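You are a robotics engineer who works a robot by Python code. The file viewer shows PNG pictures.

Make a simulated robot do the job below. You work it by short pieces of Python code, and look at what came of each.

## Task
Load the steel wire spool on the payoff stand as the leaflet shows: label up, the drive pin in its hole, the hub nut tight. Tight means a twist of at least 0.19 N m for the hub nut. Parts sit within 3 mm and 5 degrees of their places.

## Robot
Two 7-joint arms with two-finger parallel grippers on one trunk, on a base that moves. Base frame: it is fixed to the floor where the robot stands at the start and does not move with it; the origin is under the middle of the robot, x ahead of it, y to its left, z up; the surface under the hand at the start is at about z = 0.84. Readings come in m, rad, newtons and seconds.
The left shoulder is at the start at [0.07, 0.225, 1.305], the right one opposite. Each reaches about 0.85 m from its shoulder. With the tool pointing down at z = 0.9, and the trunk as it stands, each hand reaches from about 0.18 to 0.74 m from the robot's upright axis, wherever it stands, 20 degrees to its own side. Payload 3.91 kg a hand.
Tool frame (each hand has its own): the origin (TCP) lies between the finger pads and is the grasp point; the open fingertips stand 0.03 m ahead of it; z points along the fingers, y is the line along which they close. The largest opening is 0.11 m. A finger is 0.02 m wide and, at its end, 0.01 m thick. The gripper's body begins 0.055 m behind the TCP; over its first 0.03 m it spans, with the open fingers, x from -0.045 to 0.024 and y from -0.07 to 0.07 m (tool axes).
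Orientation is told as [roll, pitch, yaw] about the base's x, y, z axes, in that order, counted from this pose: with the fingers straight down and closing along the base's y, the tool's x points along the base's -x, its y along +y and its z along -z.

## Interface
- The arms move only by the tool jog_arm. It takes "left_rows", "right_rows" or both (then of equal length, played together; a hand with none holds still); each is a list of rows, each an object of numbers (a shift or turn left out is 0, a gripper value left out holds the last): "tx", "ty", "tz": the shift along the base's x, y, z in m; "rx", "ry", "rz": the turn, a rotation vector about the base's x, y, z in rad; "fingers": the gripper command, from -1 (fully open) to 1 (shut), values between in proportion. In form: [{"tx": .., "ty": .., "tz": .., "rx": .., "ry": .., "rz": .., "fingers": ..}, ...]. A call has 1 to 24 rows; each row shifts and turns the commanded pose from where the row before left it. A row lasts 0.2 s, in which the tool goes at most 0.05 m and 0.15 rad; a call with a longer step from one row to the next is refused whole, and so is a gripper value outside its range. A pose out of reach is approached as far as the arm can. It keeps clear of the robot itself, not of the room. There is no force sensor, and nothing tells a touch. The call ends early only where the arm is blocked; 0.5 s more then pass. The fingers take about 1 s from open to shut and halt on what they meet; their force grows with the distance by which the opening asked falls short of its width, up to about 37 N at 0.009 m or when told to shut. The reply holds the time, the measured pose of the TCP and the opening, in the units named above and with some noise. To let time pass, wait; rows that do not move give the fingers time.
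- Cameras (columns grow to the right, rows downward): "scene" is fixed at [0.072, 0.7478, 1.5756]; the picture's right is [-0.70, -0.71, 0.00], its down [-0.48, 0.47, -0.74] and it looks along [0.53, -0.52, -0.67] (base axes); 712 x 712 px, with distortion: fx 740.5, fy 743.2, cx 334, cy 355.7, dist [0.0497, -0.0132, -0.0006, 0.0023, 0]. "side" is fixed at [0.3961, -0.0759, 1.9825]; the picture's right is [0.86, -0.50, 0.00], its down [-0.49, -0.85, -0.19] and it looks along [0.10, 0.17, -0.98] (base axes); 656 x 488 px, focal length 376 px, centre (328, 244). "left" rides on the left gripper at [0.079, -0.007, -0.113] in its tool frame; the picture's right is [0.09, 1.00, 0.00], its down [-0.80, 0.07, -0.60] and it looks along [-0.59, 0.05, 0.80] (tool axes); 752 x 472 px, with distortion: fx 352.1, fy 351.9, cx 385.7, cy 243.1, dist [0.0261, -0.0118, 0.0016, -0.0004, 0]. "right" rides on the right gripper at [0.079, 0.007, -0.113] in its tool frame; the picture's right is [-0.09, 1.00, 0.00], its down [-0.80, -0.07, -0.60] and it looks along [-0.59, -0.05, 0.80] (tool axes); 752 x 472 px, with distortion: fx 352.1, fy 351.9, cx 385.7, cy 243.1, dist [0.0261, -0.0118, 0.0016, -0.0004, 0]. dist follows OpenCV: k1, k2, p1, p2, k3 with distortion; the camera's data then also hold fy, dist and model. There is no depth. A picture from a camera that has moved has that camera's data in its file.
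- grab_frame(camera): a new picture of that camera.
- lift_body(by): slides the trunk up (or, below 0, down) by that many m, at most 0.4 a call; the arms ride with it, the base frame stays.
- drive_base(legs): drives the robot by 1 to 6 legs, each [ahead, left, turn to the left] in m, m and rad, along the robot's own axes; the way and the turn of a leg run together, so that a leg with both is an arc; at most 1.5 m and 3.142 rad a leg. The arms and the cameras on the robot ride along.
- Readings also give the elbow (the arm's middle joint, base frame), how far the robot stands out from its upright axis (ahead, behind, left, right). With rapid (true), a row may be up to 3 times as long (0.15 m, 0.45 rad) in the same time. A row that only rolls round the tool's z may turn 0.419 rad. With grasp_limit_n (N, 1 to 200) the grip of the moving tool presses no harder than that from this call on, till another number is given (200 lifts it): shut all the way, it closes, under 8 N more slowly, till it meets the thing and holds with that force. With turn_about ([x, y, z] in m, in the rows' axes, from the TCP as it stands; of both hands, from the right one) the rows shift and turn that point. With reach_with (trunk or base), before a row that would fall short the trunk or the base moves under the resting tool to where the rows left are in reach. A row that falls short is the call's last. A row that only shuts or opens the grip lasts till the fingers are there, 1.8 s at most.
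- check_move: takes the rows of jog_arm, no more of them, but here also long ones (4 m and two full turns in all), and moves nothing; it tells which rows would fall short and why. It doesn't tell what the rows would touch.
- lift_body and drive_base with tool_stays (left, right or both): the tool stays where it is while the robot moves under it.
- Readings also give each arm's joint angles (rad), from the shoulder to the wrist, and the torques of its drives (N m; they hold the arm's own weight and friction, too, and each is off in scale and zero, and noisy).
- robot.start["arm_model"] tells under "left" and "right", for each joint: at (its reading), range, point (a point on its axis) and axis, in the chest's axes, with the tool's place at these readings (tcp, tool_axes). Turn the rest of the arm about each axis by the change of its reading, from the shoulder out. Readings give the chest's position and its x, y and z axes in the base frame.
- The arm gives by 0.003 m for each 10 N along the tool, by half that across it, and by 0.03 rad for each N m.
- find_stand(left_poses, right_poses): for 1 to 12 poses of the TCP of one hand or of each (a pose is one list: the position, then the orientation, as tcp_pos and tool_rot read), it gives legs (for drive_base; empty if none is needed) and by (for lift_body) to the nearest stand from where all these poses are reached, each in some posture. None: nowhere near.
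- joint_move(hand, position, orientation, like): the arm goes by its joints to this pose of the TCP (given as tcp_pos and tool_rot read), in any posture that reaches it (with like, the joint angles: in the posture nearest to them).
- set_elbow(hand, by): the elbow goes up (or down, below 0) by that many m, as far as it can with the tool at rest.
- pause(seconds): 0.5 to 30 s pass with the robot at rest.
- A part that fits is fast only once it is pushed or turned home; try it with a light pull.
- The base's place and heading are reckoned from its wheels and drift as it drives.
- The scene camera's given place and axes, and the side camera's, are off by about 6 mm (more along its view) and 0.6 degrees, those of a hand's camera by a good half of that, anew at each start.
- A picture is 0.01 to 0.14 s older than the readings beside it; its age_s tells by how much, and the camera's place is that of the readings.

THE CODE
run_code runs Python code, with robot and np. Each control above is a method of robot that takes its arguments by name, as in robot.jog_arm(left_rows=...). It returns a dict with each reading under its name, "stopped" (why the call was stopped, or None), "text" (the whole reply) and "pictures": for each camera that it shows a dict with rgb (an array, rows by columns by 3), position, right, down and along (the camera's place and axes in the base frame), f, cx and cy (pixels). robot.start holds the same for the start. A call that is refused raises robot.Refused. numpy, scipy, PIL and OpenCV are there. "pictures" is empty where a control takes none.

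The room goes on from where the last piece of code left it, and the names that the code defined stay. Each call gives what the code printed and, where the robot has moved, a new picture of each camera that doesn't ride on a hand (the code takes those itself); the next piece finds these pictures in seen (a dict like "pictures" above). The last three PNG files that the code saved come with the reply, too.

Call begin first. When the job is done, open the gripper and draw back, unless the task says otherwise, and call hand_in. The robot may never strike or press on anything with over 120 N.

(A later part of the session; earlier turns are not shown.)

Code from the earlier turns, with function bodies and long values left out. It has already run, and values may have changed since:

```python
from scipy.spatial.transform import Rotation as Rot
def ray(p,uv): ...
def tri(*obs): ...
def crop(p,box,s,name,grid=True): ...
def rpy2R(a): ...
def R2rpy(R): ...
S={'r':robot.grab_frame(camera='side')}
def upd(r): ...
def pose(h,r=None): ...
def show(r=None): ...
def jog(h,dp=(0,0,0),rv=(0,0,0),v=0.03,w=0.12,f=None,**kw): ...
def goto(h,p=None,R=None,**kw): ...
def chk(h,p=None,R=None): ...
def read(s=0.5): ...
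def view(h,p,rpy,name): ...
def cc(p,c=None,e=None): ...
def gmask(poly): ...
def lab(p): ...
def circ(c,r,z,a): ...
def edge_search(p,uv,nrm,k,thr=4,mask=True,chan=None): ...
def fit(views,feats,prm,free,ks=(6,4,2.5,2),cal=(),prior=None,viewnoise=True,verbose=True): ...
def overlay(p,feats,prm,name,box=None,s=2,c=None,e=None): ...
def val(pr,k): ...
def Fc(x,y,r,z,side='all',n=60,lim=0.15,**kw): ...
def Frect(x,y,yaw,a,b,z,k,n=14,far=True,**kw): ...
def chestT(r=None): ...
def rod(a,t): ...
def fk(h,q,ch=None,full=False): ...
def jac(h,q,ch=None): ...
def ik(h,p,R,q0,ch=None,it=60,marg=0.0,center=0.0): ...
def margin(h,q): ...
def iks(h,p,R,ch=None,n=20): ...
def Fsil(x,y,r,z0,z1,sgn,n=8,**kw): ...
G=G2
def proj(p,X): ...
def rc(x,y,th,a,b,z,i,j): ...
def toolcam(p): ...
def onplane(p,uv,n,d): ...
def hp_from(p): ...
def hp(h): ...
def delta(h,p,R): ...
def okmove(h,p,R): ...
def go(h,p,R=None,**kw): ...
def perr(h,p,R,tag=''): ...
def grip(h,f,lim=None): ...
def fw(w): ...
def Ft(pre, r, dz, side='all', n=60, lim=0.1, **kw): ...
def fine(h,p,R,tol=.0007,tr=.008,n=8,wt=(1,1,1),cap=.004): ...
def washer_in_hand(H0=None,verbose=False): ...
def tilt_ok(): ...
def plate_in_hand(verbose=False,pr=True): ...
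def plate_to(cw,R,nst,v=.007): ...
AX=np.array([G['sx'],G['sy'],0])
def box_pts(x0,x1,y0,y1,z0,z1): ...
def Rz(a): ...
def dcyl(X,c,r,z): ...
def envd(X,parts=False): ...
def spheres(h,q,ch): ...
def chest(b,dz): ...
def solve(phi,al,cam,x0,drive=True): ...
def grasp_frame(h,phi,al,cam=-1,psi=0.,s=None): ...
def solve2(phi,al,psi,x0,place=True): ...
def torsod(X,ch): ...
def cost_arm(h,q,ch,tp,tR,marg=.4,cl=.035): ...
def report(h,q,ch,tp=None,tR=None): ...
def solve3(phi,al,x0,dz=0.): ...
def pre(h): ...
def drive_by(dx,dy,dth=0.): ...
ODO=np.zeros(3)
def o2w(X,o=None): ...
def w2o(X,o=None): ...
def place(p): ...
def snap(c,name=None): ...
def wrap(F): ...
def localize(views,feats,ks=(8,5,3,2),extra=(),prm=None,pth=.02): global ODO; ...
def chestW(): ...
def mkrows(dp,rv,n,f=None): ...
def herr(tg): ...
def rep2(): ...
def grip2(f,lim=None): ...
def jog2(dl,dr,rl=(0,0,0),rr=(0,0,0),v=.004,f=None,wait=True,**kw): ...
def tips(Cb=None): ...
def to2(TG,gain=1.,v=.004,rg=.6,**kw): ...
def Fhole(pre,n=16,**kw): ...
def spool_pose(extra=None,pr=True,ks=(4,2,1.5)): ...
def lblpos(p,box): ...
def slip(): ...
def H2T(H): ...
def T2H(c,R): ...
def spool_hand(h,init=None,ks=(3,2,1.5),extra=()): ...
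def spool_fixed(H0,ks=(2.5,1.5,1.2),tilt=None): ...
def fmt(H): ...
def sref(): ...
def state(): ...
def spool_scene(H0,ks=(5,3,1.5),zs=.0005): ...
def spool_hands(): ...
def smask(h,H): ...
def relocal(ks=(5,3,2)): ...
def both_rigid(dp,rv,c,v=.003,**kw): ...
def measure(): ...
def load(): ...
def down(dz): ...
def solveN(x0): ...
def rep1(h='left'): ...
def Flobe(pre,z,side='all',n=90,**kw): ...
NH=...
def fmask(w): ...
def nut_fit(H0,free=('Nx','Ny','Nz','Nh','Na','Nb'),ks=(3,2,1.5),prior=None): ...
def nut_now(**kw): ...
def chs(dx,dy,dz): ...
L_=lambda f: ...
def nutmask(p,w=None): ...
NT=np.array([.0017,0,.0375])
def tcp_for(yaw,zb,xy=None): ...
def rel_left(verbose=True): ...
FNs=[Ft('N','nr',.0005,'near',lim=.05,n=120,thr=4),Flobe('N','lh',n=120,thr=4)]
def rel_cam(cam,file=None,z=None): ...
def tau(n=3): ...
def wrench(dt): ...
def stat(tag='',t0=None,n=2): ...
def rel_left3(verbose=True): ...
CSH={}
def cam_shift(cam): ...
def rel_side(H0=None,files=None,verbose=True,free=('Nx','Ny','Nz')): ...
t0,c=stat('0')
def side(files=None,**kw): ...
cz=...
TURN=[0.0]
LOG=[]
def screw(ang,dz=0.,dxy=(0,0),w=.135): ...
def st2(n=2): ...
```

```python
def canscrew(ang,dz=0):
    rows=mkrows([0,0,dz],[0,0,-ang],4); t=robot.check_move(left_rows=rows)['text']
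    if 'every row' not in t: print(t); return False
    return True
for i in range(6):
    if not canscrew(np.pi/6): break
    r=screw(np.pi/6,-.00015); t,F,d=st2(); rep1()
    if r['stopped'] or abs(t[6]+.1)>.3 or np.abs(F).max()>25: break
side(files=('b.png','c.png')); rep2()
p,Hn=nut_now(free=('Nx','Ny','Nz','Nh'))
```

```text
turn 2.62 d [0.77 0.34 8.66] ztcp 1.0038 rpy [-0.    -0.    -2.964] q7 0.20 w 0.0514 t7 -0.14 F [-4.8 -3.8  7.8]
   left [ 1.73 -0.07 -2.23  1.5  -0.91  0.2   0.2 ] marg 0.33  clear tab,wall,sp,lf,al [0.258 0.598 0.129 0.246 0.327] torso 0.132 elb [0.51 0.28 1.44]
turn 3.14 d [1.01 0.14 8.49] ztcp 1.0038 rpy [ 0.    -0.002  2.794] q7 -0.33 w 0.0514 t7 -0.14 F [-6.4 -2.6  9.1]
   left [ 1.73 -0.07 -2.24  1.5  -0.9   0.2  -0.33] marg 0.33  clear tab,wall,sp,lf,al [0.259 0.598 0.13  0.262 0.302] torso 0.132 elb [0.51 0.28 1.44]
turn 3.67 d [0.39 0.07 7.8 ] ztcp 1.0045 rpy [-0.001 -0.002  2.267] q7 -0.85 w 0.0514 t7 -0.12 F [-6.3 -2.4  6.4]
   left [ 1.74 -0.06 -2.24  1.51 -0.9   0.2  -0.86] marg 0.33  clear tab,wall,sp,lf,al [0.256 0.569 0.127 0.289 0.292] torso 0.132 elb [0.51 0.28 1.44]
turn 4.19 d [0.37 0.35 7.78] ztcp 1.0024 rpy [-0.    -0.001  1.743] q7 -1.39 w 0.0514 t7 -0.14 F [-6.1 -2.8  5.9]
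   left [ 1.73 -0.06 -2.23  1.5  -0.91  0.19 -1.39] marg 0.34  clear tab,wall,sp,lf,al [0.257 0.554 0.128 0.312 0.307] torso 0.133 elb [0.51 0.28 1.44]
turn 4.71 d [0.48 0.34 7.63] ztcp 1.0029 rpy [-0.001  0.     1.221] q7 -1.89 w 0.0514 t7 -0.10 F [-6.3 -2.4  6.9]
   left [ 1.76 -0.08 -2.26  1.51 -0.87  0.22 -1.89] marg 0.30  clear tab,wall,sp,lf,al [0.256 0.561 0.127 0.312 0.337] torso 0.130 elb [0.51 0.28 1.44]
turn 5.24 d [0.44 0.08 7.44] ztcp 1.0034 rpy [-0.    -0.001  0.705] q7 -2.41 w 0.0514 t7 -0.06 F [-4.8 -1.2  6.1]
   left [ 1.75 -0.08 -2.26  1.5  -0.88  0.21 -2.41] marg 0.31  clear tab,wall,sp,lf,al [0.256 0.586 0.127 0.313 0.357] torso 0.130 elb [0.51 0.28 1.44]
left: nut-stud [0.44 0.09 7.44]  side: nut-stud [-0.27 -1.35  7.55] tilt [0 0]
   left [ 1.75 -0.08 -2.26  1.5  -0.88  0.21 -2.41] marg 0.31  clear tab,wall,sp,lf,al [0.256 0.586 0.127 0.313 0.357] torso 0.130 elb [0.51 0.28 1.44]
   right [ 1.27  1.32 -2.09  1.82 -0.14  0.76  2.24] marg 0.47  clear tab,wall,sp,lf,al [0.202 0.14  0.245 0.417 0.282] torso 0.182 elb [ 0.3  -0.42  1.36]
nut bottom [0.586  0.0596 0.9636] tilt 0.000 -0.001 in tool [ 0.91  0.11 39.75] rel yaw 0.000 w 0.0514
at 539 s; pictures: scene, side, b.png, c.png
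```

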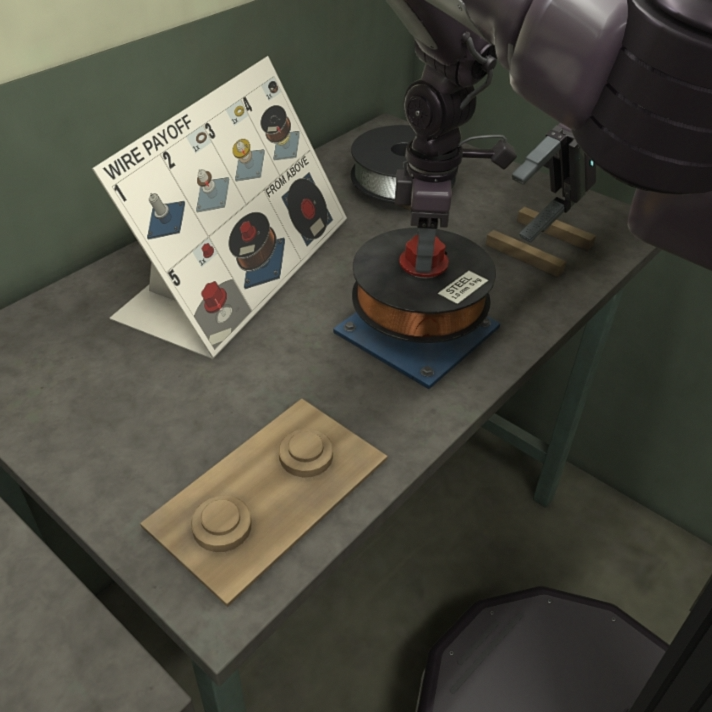

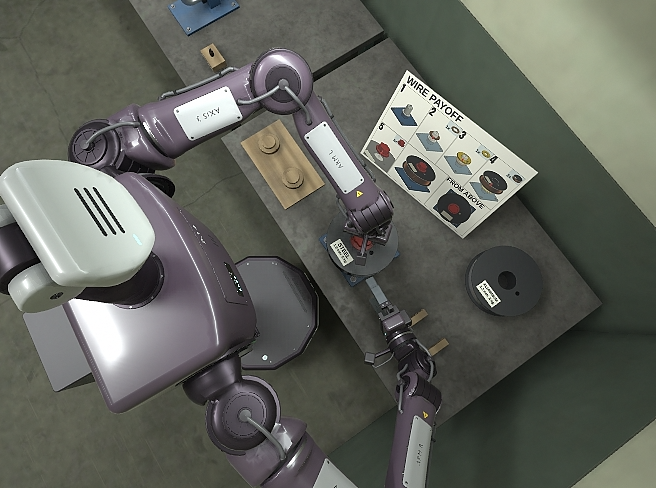

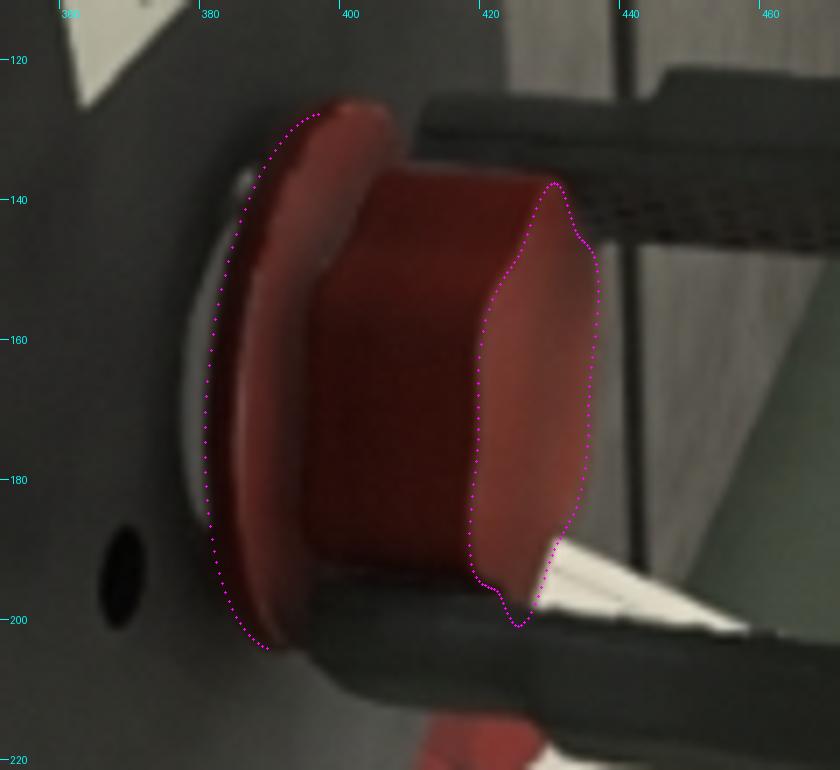

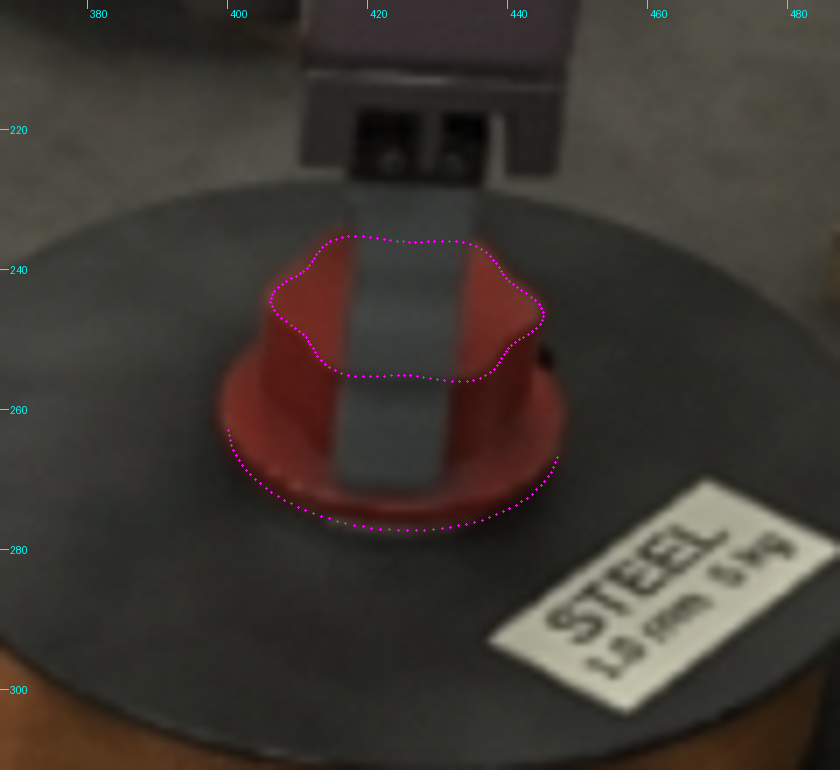

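```python
tA=tau(3)
jog('left',[0,0,.0025],v=.003); tB=tau(3); print('pull force change',np.round(wrench(tB-tA),1)); side()
jog('left',[0,0,-.0015],v=.003); read()
grip('left',fw(.078),25); side()
tfree=tau(3); print('held minus free',np.round(wrench(tA-tfree),1),np.round(tA-tfree,2))
def rollback(ang):
    n=int(np.ceil(ang/.3)); pl,Rl=hp('left')
    # pure roll about the vertical
    rows=[dict(rz=float(ang/n)) for i in range(n)]
    t=robot.check_move(left_rows=rows)['text']
    if 'every row' not in t: print(t); return None
    r=upd(robot.jog_arm(left_rows=rows)); read(); print('rollback',r['stopped'],'q7',S['r']['left_joint angles'][6],'yaw',S['r']['left_tool_rot']); return r
try:
    rollback(5*np.pi/3)
except robot.Refused as e: print('refused',e)
side(files=('b.png','c.png')); rep2()
p,Hn=nut_now(free=('Nx','Ny','Nz','Nh')); overlay(p,S['FN'],Hn,'a.png',s=1.3)
```

```text
pull force change [-0.7  0.2 -9.1]
left: nut-stud [0.51 0.12 7.44]  side: nut-stud [ 0.11 -1.46  7.45] tilt [0 0]
left width 0.0782 None
left: nut-stud [0.15 0.47 8.57]  side: nut-stud [-0.12 -1.44  7.53] tilt [0 0]
held minus free [ 1.3 -1.1 -0.5] [-0.33 -0.1  -0.28  0.51 -0.39  0.3   0.05]
rollback None q7 2.539 yaw [-0.003, 0.007, -0.343]
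left: nut-stud [-0.24  1.63  9.88]  side: nut-stud [-0.64  0.45 10.2 ] tilt [0 0]
   left [ 1.4   0.08 -1.78  1.39 -1.32 -0.12  2.54] marg 0.15  clear tab,wall,sp,lf,al [0.259 0.601 0.129 0.312 0.358] torso 0.145 elb [0.51 0.33 1.34]
   right [ 1.27  1.32 -2.09  1.83 -0.15  0.76  2.24] marg 0.47  clear tab,wall,sp,lf,al [0.203 0.141 0.244 0.417 0.282] torso 0.180 elb [ 0.3  -0.42  1.36]
nut bottom [0.5851 0.0582 0.9645] tilt -0.002 0.008 in tool [ 1.13 -1.51 40.54] rel yaw 0.012 w 0.0782
at 551 s; pictures: scene, side, b.png, c.png, a.png
```

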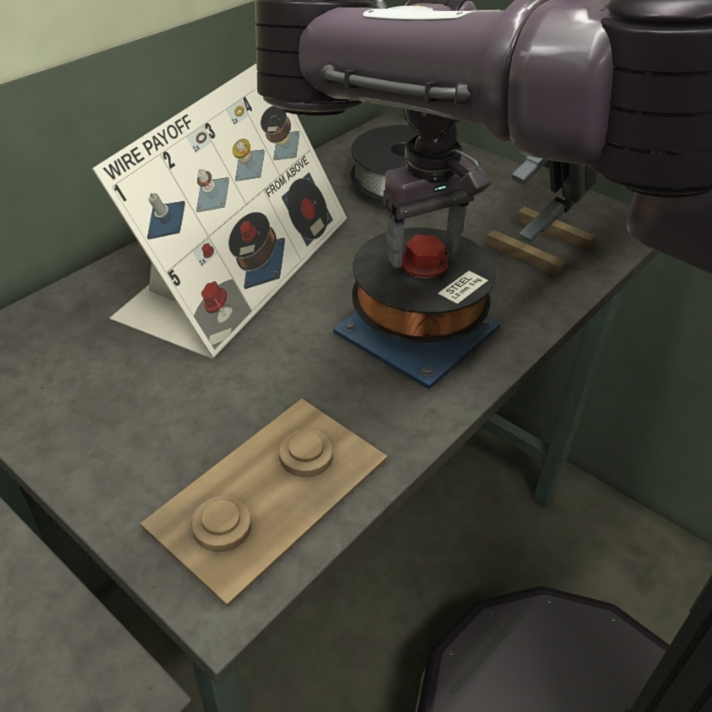

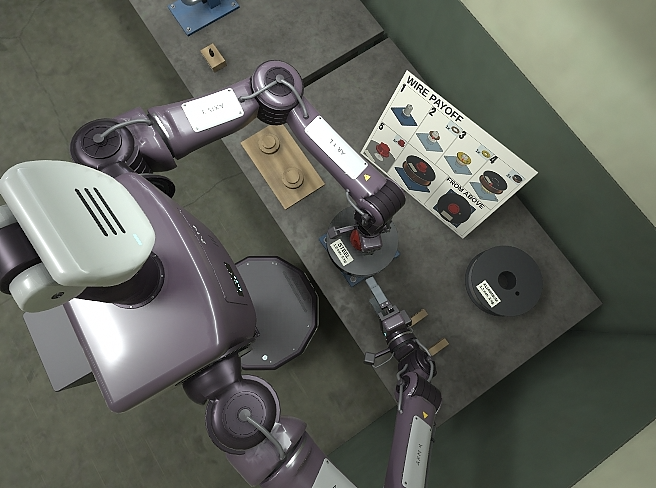

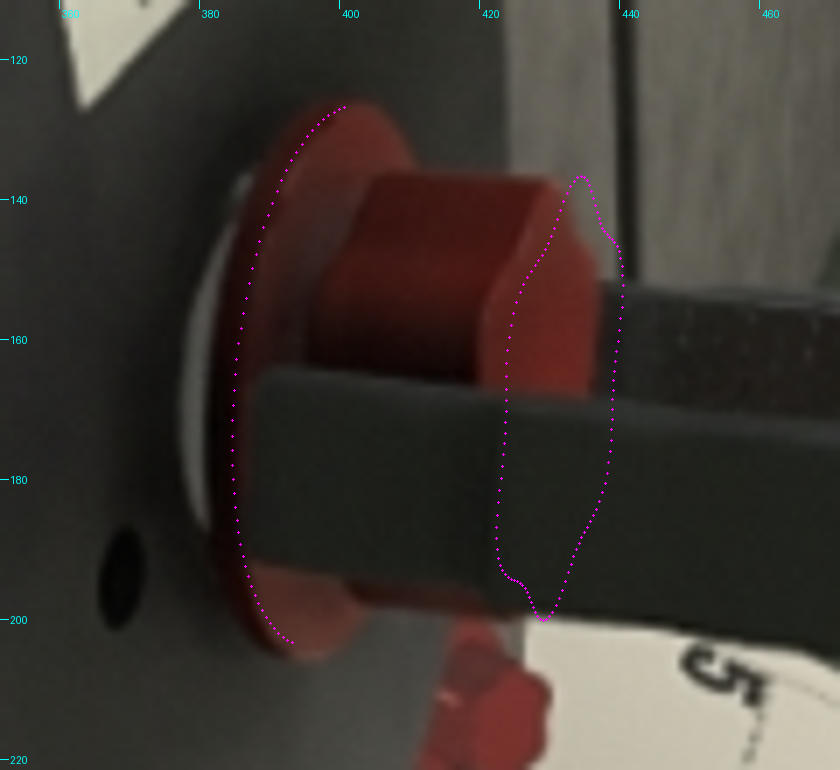

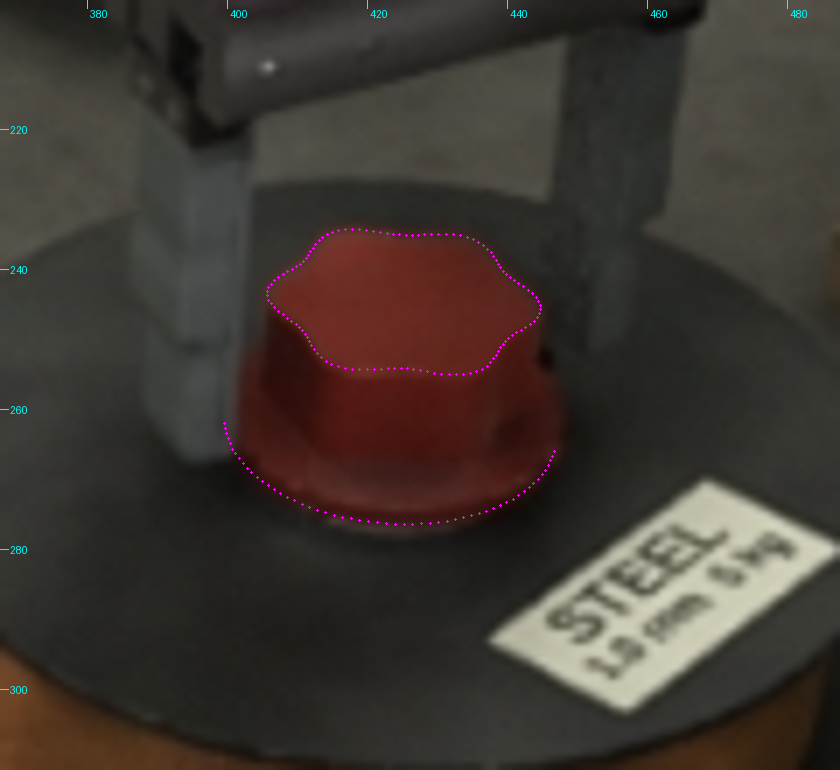

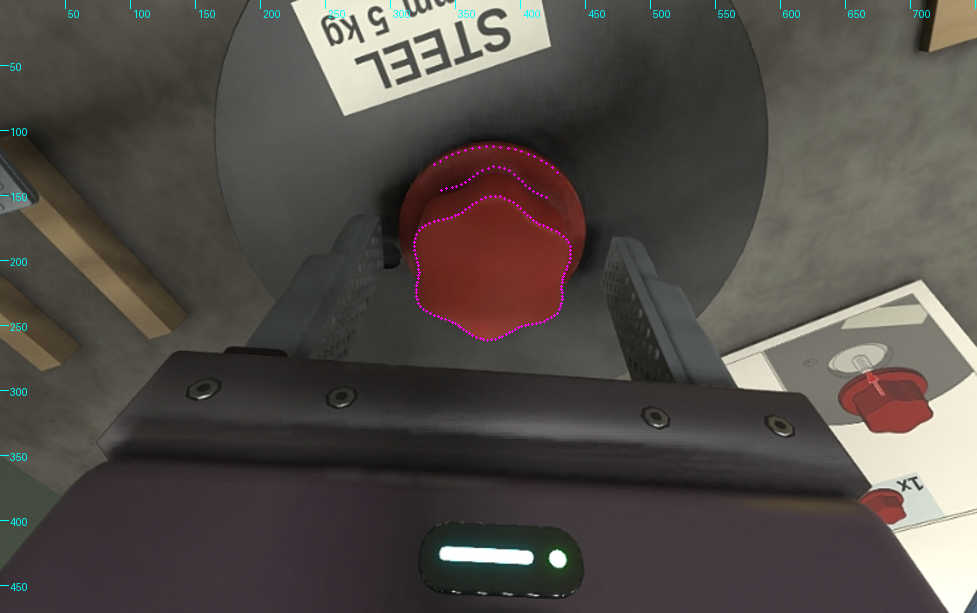

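```python
NT=np.array([0,0,.0398]); NZ=[.0075]; NYAW=[-0.35]
def gap(file=None):
    p=snap('right'); p['position']=np.array(p['position'])-CSH['right']
    H0=dict(NH,Nx=G['sx']-.0006,Ny=G['sy']-.0008,Nz=.957+NZ[0],Nh=-0.35-(TURN[0]-5*np.pi/3),Na=0,Nb=0)
    Hn,_,_,_=fit({'a':p},FNs,H0,['Nz'],ks=(2.5,2,1.5),viewnoise=False,verbose=False)
    if file:
        u=proj(cc(p),np.array([[AX[0],AX[1],.975]]))[0].astype(int); overlay(p,FNs,Hn,file,box=(u[0]-55,u[1]-55,u[0]+65,u[1]+55),s=7)
    NZ[0]=Hn['Nz']-.957; return NZ[0]
def centre(n=4):
    for i in range(n+1):
        p,Hn=nut_now(free=('Nx','Ny','Nz','Nh'))
        c=np.array([Hn['Nx'],Hn['Ny'],Hn['Nz']]); dp=c-(p['tcp']+p['R']@NT)
        yaw=R2rpy(p['R'])[2]; dy=(Hn['Nh']-yaw+np.pi/6)%(np.pi/3)-np.pi/6
        rv=Rot.from_matrix(rpy2R([0,0,yaw+dy])@p['R'].T).as_rotvec()
        if (np.linalg.norm(dp[:2])<.0006 and abs(dp[2])<.001 and np.linalg.norm(rv)<.009) or i==n: break
        assert np.linalg.norm(dp)<.006 and np.linalg.norm(rv)<.2
        g=.7 if i==0 else .5
        jog('left',dp*g,rv*g,v=.005); read()
def st3(n=2):
    t=tau(n); F=wrench(t-t0); pl,Rl=hp('left'); g=gap(); q=S['r']['left_joint angles']
    LOG.append((TURN[0],g,t[6],F[2]))
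    print('turn %.2f'%TURN[0],'gap %.2f'%(g*1000),'tcp',np.round(pl,4),'rpy',np.round(R2rpy(Rl),3),'q7 %.2f'%q[6],'w',S['r']['left_width'],'t7 %.2f'%t[6],'F',np.round(F,1))
    return t,F,g
print(gap())
centre()
t0=tau(3); grip('left',1,25); st3()
for i in range(5):
    if not canscrew(np.pi/3): break
    r=screw(np.pi/3,-.00029); t,F,g=st3()
    if r['stopped'] or abs(t[6]+.1)>.25 or np.abs(F).max()>25: break
gap('b.png'); rep1()
```

```text
0.007092291539632312
nut bottom [0.5852 0.0581 0.9643] tilt -0.002 0.008 in tool [ 0.96 -1.5  40.76] rel yaw 0.010 w 0.0782
nut bottom [0.5859 0.0592 0.9627] tilt 0.000 -0.005 in tool [-0.58  1.05 40.45] rel yaw -0.001 w 0.0782
nut bottom [0.5864 0.0588 0.9643] tilt 0.001 -0.004 in tool [-0.16 -0.06 39.68] rel yaw -0.001 w 0.0782
left width 0.0514 None
turn 5.24 gap 7.22 tcp [0.586  0.0589 1.0038] rpy [ 0.003  0.    -0.336] q7 2.56 w 0.0514 t7 -0.08 F [ 0.5 -1.7 -0.2]
turn 6.28 gap 7.13 tcp [0.5854 0.0597 1.0041] rpy [ 0.003  0.002 -1.387] q7 1.59 w 0.0514 t7 -0.15 F [-5.4 -3.   2. ]
turn 7.33 gap 6.72 tcp [0.5849 0.0601 1.0027] rpy [ 0.003 -0.002 -2.435] q7 0.65 w 0.0515 t7 -0.10 F [-7.1 -1.8  5.3]
turn 8.38 gap 6.47 tcp [0.5851 0.0601 1.0024] rpy [ 0.003 -0.001  2.803] q7 -0.33 w 0.0515 t7 -0.16 F [-11.1  -1.3   8.1]
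turn 9.42 gap 6.30 tcp [0.5855 0.0605 1.0024] rpy [ 0.003 -0.004  1.752] q7 -1.37 w 0.0515 t7 -0.04 F [-10.4   2.1   4.2]
turn 10.47 gap 5.90 tcp [0.5863 0.0605 1.0006] rpy [0.005 0.001 0.713] q7 -2.37 w 0.0514 t7 -0.04 F [-8.3 -0.9  8.5]
   left [ 1.77 -0.1  -2.3   1.5  -0.83  0.24 -2.37] marg 0.27  clear tab,wall,sp,lf,al [0.256 0.587 0.127 0.311 0.357] torso 0.128 elb [0.51 0.27 1.45]
at 572 s; pictures: scene, side, b.png
```

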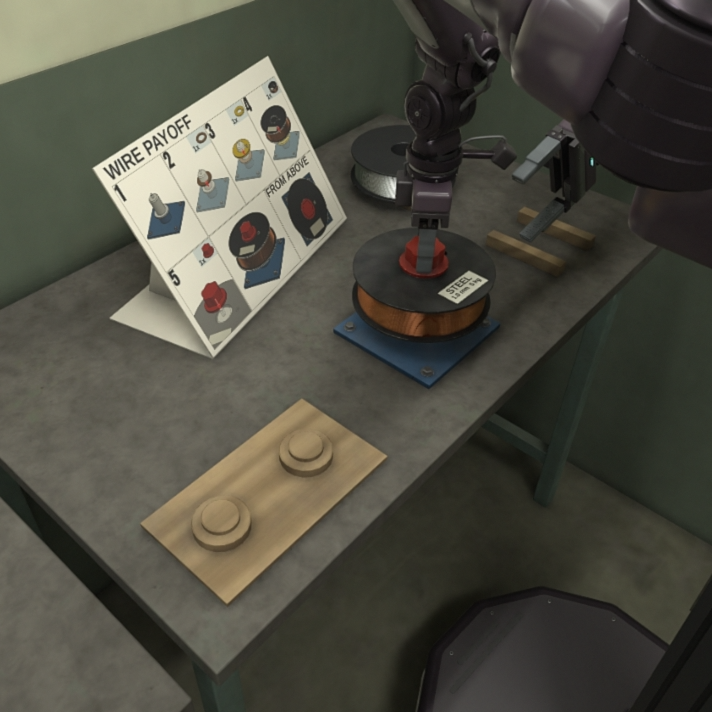

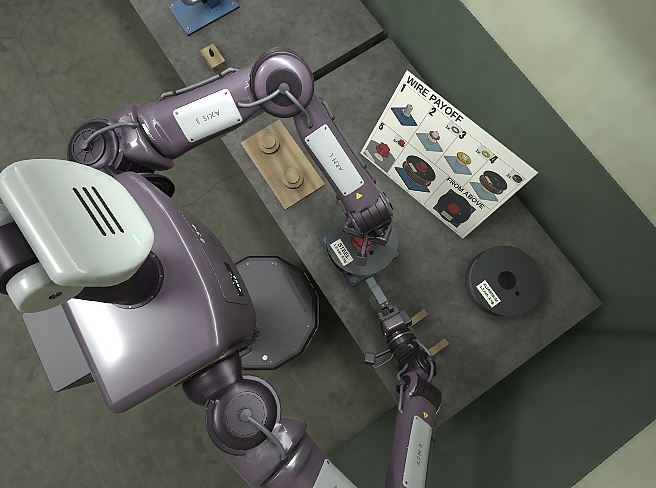

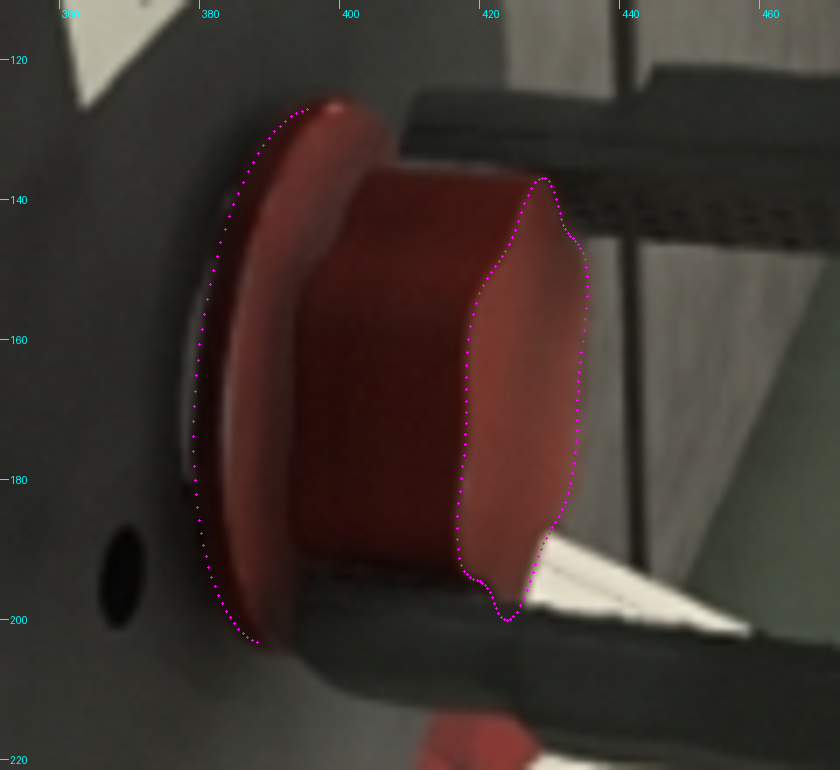

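```python
def regrip(back=5*np.pi/3,lim=25):
    global t0
    tA=tau(2); grip('left',fw(.078),lim); tf=tau(2); print('held minus free',np.round(wrench(tA-tf),1),'t7',np.round([tA[6],tf[6]],2))
    assert rollback(back) is not None
    centre(); t0=tau(2); grip('left',1,lim); st3()
    assert .0495<S['r']['left_width']<.0525
def stroke(step=np.pi/3,total=5*np.pi/3,thr=.22):
    for i in range(int(round(total/step))):
        if not canscrew(step): return 'reach'
        r=screw(step,-.0016*step/(2*np.pi)); t,F,g=st3()
        if r['stopped'] or abs(t[6]+.1)>thr or np.abs(F).max()>25: return 'stop'
    return None
for k in range(2):
    regrip(); s=stroke(); print(s); rep1()
    if s: break
gap('b.png')
```

```text
left width 0.0779 None
held minus free [ 1.3 -0.8 -0.6] t7 [-0.05 -0.09]
rollback None q7 2.562 yaw [0.001, 0.001, -0.337]
nut bottom [0.5847 0.0588 0.9628] tilt -0.002 0.003 in tool [-0.17 -0.28 40.45] rel yaw 0.001 w 0.0779
left width 0.0512 None
turn 10.47 gap 5.78 tcp [0.5855 0.0594 1.0043] rpy [-0.    -0.001 -0.339] q7 2.56 w 0.0512 t7 -0.10 F [ 1.2 -1.  -0.9]
turn 11.52 gap 5.73 tcp [0.5846 0.0582 1.0026] rpy [-0.002 -0.001 -1.39 ] q7 1.59 w 0.0512 t7 -0.12 F [-3.9  1.5  5.2]
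turn 12.57 gap 5.30 tcp [0.5856 0.0605 1.0031] rpy [-0.002 -0.004 -2.433] q7 0.67 w 0.0512 t7 -0.04 F [-7.8  2.6  2.3]
turn 13.61 gap 4.85 tcp [0.5866 0.059  1.0033] rpy [-0.001 -0.     2.803] q7 -0.31 w 0.0512 t7 -0.05 F [-6.  -0.6  6.7]
turn 14.66 gap 4.80 tcp [0.5862 0.0584 1.002 ] rpy [-0.001 -0.001  1.756] q7 -1.36 w 0.0512 t7 -0.02 F [-6.9 -0.   3.9]
turn 15.71 gap 4.40 tcp [0.5862 0.0605 1.0024] rpy [ 0.    -0.001  0.71 ] q7 -2.38 w 0.0512 t7 -0.09 F [-8.6 -1.5  7.6]
None
   left [ 1.76 -0.1  -2.29  1.5  -0.84  0.23 -2.38] marg 0.27  clear tab,wall,sp,lf,al [0.255 0.585 0.126 0.313 0.357] torso 0.129 elb [0.51 0.27 1.45]
left width 0.0783 None
held minus free [-1.6 -2.5 -1. ] t7 [-0.11 -0.1 ]
rollback None q7 2.56 yaw [0.0, 0.002, -0.336]
nut bottom [0.5853 0.0597 0.9614] tilt -0.001 0.000 in tool [-0.29 -0.32 41.85] rel yaw -0.001 w 0.0783
nut bottom [0.586  0.0596 0.9601] tilt 0.001 0.000 in tool [-0.08  0.76 41.05] rel yaw 0.004 w 0.0783
nut bottom [0.586  0.0581 0.9608] tilt -0.001 0.002 in tool [ 0.22 -0.38 39.82] rel yaw 0.001 w 0.0783
left width 0.0513 None
turn 15.71 gap 4.22 tcp [0.5867 0.0579 1.0008] rpy [-0.002  0.002 -0.338] q7 2.56 w 0.0513 t7 -0.10 F [ 0.2 -1.2 -0.4]
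turn 16.76 gap 4.07 tcp [0.5858 0.0593 1.0008] rpy [-0.    -0.001 -1.388] q7 1.59 w 0.0513 t7 -0.14 F [-1.6 -4.7  0.3]
turn 17.80 gap 3.69 tcp [0.584  0.0583 0.9999] rpy [ 0.     0.    -2.431] q7 0.68 w 0.0513 t7 -0.14 F [-6.9 -3.   1.5]
turn 18.85 gap 3.43 tcp [0.5854 0.0594 1.0009] rpy [ 0.001 -0.002  2.8  ] q7 -0.34 w 0.0513 t7 -0.12 F [-10.5  -1.1   2.6]
turn 19.90 gap 3.28 tcp [0.5854 0.0587 1.0003] rpy [ 0.    -0.003  1.757] q7 -1.36 w 0.0513 t7 -0.08 F [-8.5  3.3  3.8]
turn 20.94 gap 2.83 tcp [0.5866 0.06   0.9991] rpy [-0.001 -0.001  0.717] q7 -2.41 w 0.0513 t7 -0.09 F [-6.4 -0.3  3.5]
None
   left [ 1.72 -0.08 -2.25  1.49 -0.89  0.2  -2.41] marg 0.31  clear tab,wall,sp,lf,al [0.252 0.585 0.124 0.311 0.355] torso 0.132 elb [0.51 0.28 1.44]
at 629 s; pictures: scene, side, b.png
```

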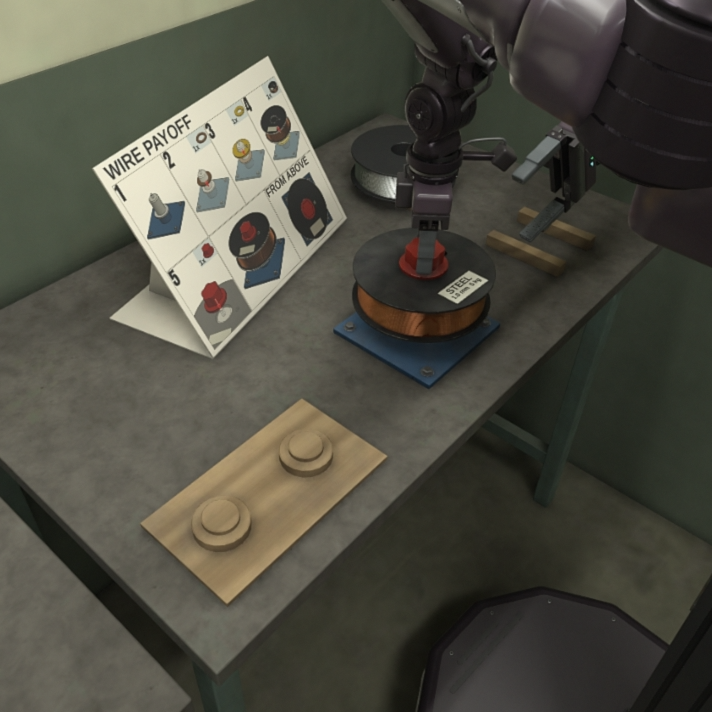

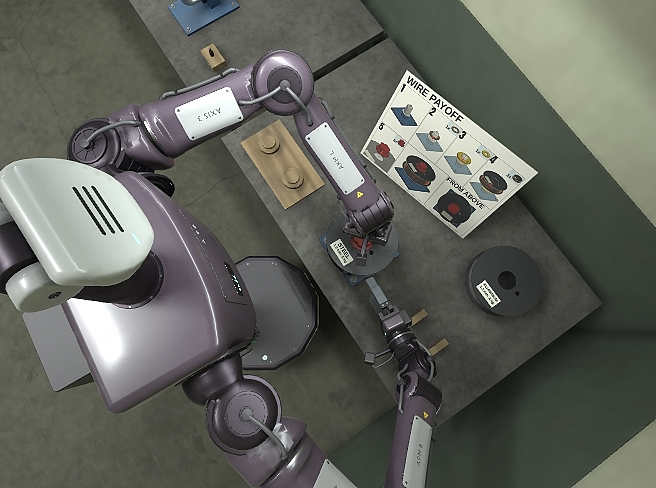

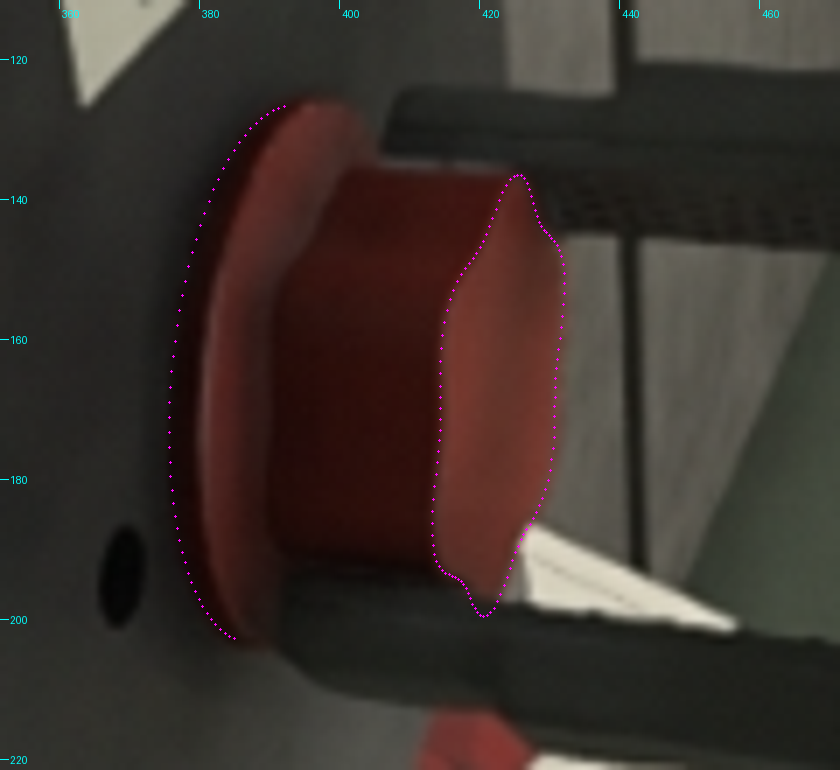

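```python
regrip(); s=stroke(step=np.pi/12,thr=.17); print(s); rep1()
gap('b.png')
```

```text
left width 0.0781 None
held minus free [ 1.5 -1.4 -4.6] t7 [-0.04 -0.1 ]
rollback None q7 2.545 yaw [-0.001, -0.002, -0.334]
nut bottom [0.5861 0.0592 0.9599] tilt -0.002 -0.002 in tool [-0.24 -0.33 41.23] rel yaw 0.001 w 0.0781
nut bottom [0.5859 0.0602 0.9589] tilt -0.001 -0.001 in tool [ 0.35 -0.1  40.47] rel yaw 0.002 w 0.0781
left width 0.0509 None
turn 20.94 gap 2.59 tcp [0.5871 0.0591 1.0004] rpy [ 0.005  0.002 -0.337] q7 2.54 w 0.0509 t7 -0.04 F [ 1.8 -1.6 -1.1]
turn 21.21 gap 2.67 tcp [0.5855 0.0583 1.0004] rpy [ 0.004  0.001 -0.597] q7 2.30 w 0.0509 t7 -0.10 F [ 0.6 -0.6 -0.1]
turn 21.47 gap 2.77 tcp [0.5857 0.0595 1.001 ] rpy [ 0.004  0.002 -0.858] q7 2.06 w 0.0509 t7 -0.15 F [ 3.3 -1.2 -2.9]
turn 21.73 gap 2.76 tcp [0.587  0.0599 0.9989] rpy [ 0.003  0.001 -1.122] q7 1.82 w 0.0509 t7 -0.03 F [-1.5 -0.6  2. ]
turn 21.99 gap 2.65 tcp [0.5851 0.0592 0.9992] rpy [ 0.004  0.001 -1.379] q7 1.58 w 0.0509 t7 -0.08 F [-1.7 -0.6  1.4]
turn 22.25 gap 2.54 tcp [0.5874 0.0592 0.9993] rpy [ 0.005  0.001 -1.642] q7 1.34 w 0.0509 t7 -0.02 F [-2.7 -0.7  1.8]
turn 22.51 gap 2.39 tcp [0.5864 0.0593 0.9994] rpy [ 0.004  0.001 -1.903] q7 1.11 w 0.0509 t7 -0.11 F [-3.3  0.1  3.6]
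turn 22.78 gap 2.32 tcp [0.5849 0.06   0.9992] rpy [ 0.003 -0.    -2.167] q7 0.87 w 0.0509 t7 -0.07 F [-5.1 -2.3 -2.4]
turn 23.04 gap 2.11 tcp [0.5855 0.0605 0.9986] rpy [ 0.003  0.002 -2.423] q7 0.64 w 0.0509 t7 -0.12 F [-5.5 -2.2 -1.6]
turn 23.30 gap 2.06 tcp [0.5866 0.059  0.9991] rpy [ 0.005 -0.    -2.688] q7 0.43 w 0.0509 t7 -0.12 F [-10.   -1.7  -2.5]
turn 23.56 gap 2.01 tcp [0.585  0.0595 0.9986] rpy [ 0.004 -0.002 -2.948] q7 0.20 w 0.0509 t7 -0.14 F [-9.9 -0.4  1.4]
turn 23.82 gap 1.83 tcp [0.5847 0.0599 0.9995] rpy [ 0.004 -0.001  3.067] q7 -0.06 w 0.0509 t7 -0.14 F [-11.1   0.7   4.9]
turn 24.09 gap 1.79 tcp [0.5861 0.0598 0.9992] rpy [ 0.003 -0.003  2.806] q7 -0.33 w 0.0509 t7 -0.11 F [-10.6   1.    4. ]
turn 24.35 gap 1.80 tcp [0.5853 0.0594 0.9998] rpy [ 0.005 -0.003  2.543] q7 -0.60 w 0.0509 t7 -0.12 F [-11.3   0.3   0.4]
turn 24.61 gap 1.78 tcp [0.5848 0.0589 0.9993] rpy [ 0.005 -0.003  2.279] q7 -0.85 w 0.0509 t7 -0.14 F [-11.6   1.    4.2]
turn 24.87 gap 1.84 tcp [0.5864 0.0593 0.9998] rpy [ 0.004 -0.003  2.028] q7 -1.11 w 0.0509 t7 -0.33 F [-10.6   0.1   0.7]
stop
   left [ 1.72 -0.07 -2.24  1.49 -0.91  0.2  -1.11] marg 0.33  clear tab,wall,sp,lf,al [0.25  0.559 0.121 0.302 0.292] torso 0.133 elb [0.51 0.28 1.43]
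at 669 s; pictures: scene, side, b.png
```

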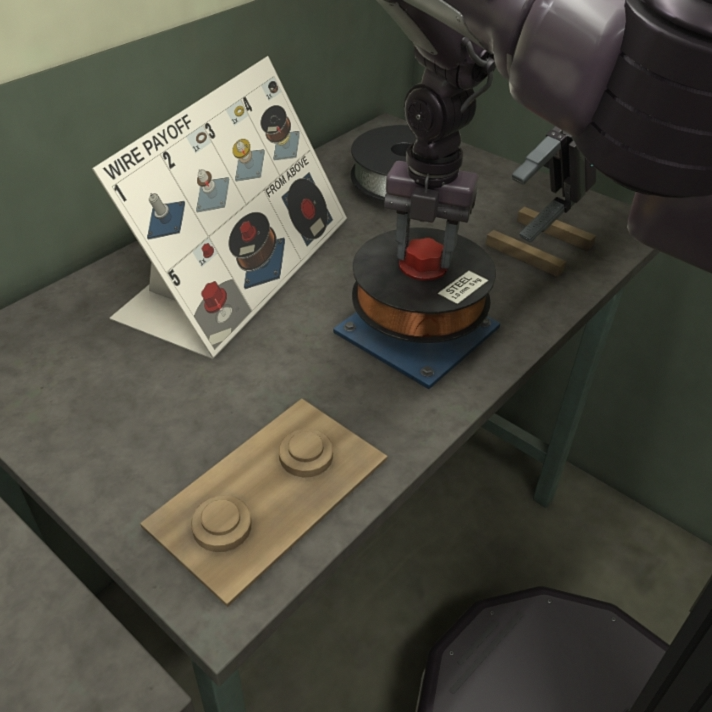

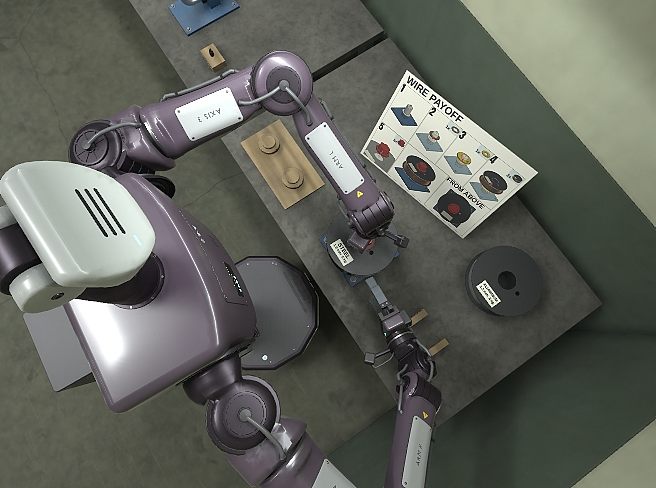

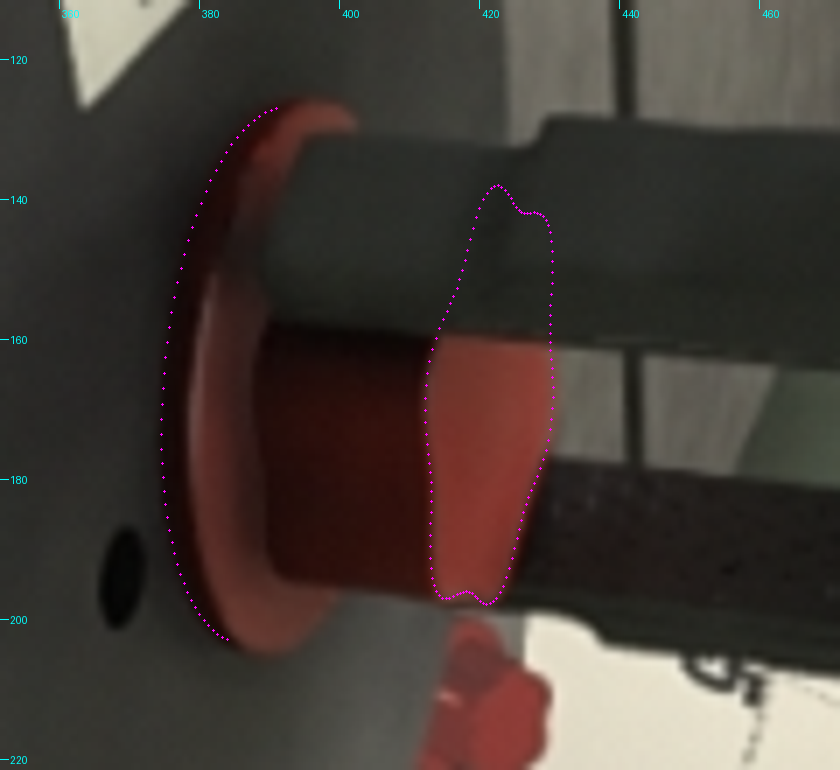

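```python
t=tau(4); print('t7',t[6])
p,Hn=nut_now(free=('Nx','Ny','Nz','Nh'))
for i in range(14):
    r=screw(.035,0); t,F,g=st3(3)
    if r['stopped'] or abs(t[6]+.1)>.52: break
p,Hn=nut_now(free=('Nx','Ny','Nz','Nh')); print('nut yaw',Hn['Nh']); overlay(p,S['FN'],Hn,'a.png',s=1.3)
gap('b.png')
```

```text
t7 -0.3225
nut bottom [0.5855 0.0601 0.9575] tilt 0.001 0.005 in tool [-0.98  0.22 42.29] rel yaw 0.011 w 0.0509
turn 24.91 gap 1.87 tcp [0.5856 0.0602 0.9988] rpy [ 0.004 -0.004  1.994] q7 -1.13 w 0.0509 t7 -0.31 F [-10.4   1.9   1.2]
turn 24.94 gap 1.84 tcp [0.585  0.0604 0.9975] rpy [ 0.004 -0.003  1.961] q7 -1.16 w 0.0509 t7 -0.34 F [-10.2   1.9   0.5]
turn 24.98 gap 1.81 tcp [0.5862 0.0592 0.999 ] rpy [ 0.002 -0.003  1.929] q7 -1.19 w 0.0509 t7 -0.38 F [-10.6   2.1   0.8]
turn 25.01 gap 1.84 tcp [0.5851 0.0594 0.9993] rpy [ 0.004 -0.001  1.894] q7 -1.22 w 0.0509 t7 -0.39 F [-10.2   2.    0.3]
turn 25.05 gap 1.78 tcp [0.5865 0.0604 0.9992] rpy [ 0.004 -0.002  1.859] q7 -1.25 w 0.0509 t7 -0.45 F [-11.4   1.3   0.3]
turn 25.08 gap 1.78 tcp [0.5859 0.0594 0.9991] rpy [ 0.005 -0.     1.824] q7 -1.30 w 0.0509 t7 -0.47 F [-10.8   1.3   0.7]
turn 25.12 gap 1.75 tcp [0.5861 0.061  0.9988] rpy [0.005 0.    1.79 ] q7 -1.33 w 0.0509 t7 -0.47 F [-11.1   1.1   0.1]
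turn 25.15 gap 1.72 tcp [0.5869 0.0595 0.9996] rpy [ 0.005 -0.001  1.756] q7 -1.36 w 0.0509 t7 -0.41 F [-13.5   2.7   0.7]
turn 25.19 gap 1.73 tcp [0.5865 0.0593 0.9991] rpy [ 0.006 -0.003  1.728] q7 -1.38 w 0.0509 t7 -0.73 F [-11.9   0.8   0. ]
nut bottom [0.5858 0.0607 0.9564] tilt 0.002 0.006 in tool [-1.37  0.32 42.66] rel yaw 0.026 w 0.0509
nut yaw 1.753724829346785
at 689 s; pictures: scene, side, a.png, b.png
```

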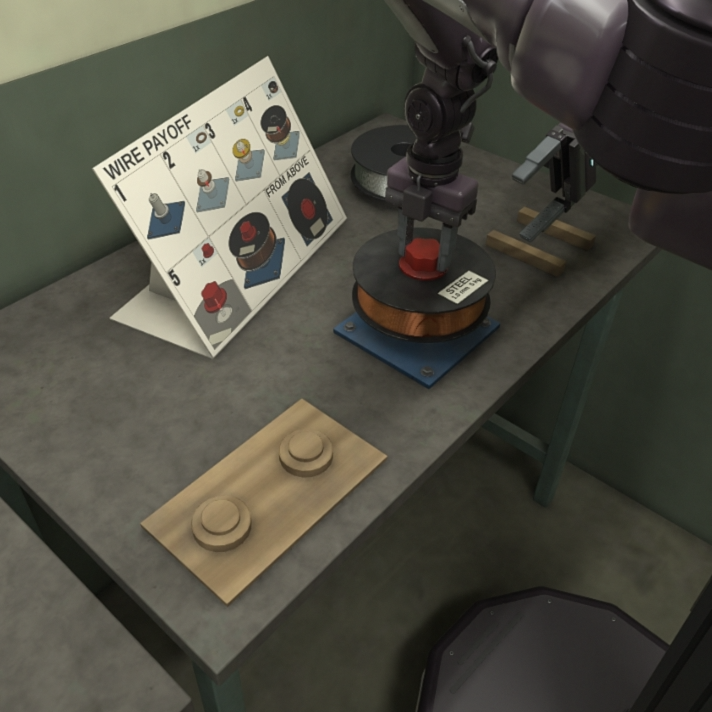

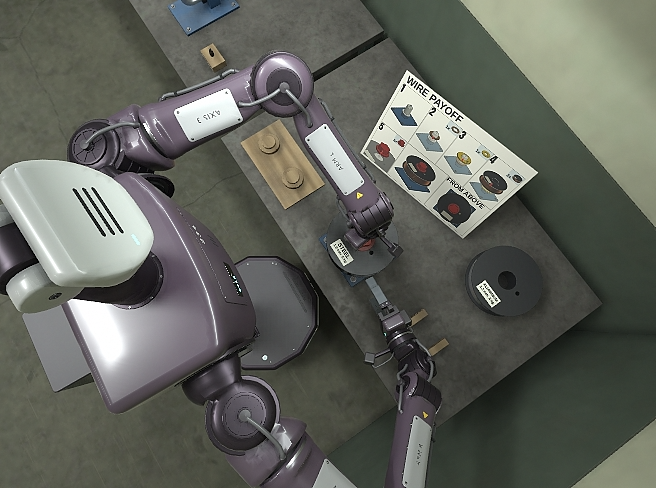

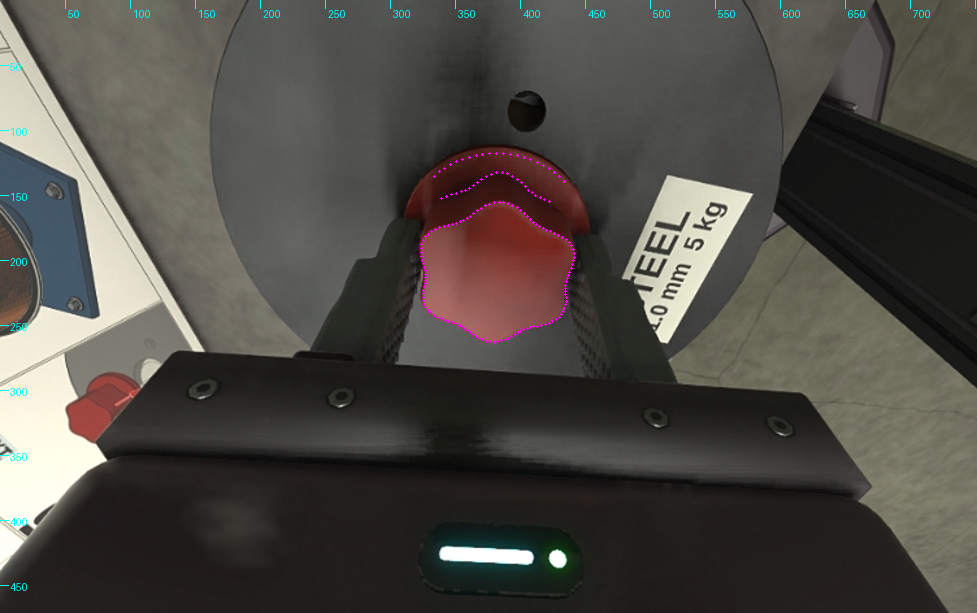

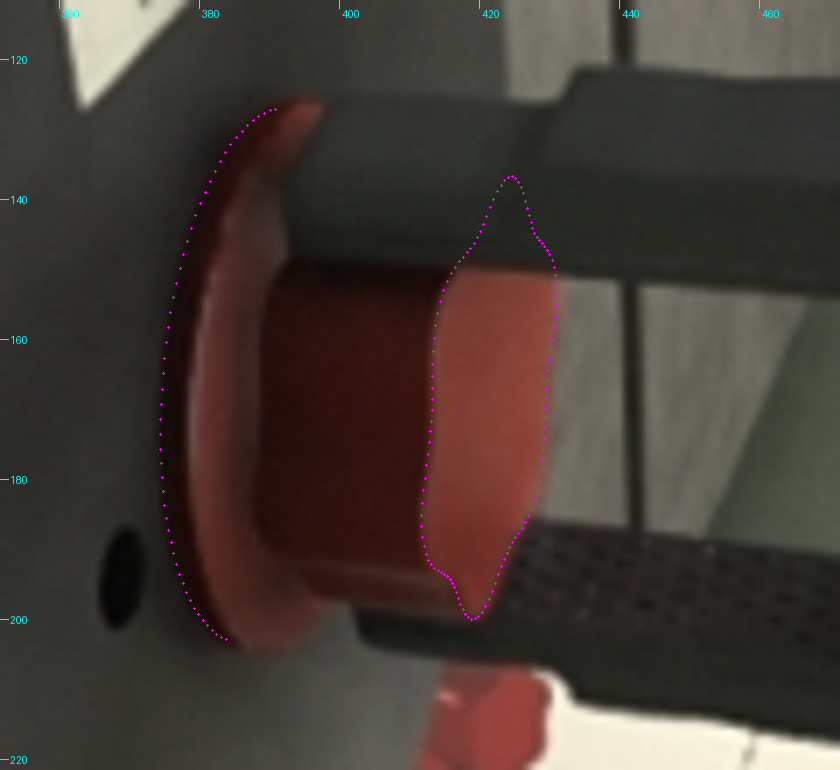

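```python
tA=tau(6); print('held',np.round(tA,3))
p,Hn=nut_now(free=('Nx','Ny','Nz','Nh')); yA=Hn['Nh']
grip('left',fw(.085),25); tf=tau(6); print('free',np.round(tf,3),'twist %.2f'%(tA[6]-tf[6]),'F',np.round(wrench(tA-tf),1))
p,Hn=nut_now(free=('Nx','Ny','Nz','Nh')); print('nut yaw held/free',yA,Hn['Nh'],'hand yaw',R2rpy(p['R'])); overlay(p,S['FN'],Hn,'a.png',s=1.3)
print(rel_left3()[0]); print(gap('b.png'))
```

```text
held [21.802  1.953  7.658 -4.28   0.095 -0.843 -0.708]
nut bottom [0.5858 0.0607 0.9564] tilt 0.002 0.006 in tool [-1.37  0.32 42.67] rel yaw 0.026 w 0.0509
left width 0.0853 None
free [16.983  1.062  6.373 -2.015  0.072  0.018 -0.095] twist -0.61 F [-3.5 -0.1 -8.6]
nut bottom [0.5851 0.0613 0.9576] tilt -0.001 0.003 in tool [-1.1   0.82 43.24] rel yaw 0.049 w 0.0853
nut yaw held/free 1.7533850309442987 1.7590507716906112 hand yaw [0.0026 0.0005 1.7096]
left: stud [585.26  59.45 959.67] nut-stud [0.77 0.91 1.41] n 79
[0.0008 0.0009 0.0014]
0.0016456472957464552
at 697 s; pictures: scene, side, a.png, b.png
```

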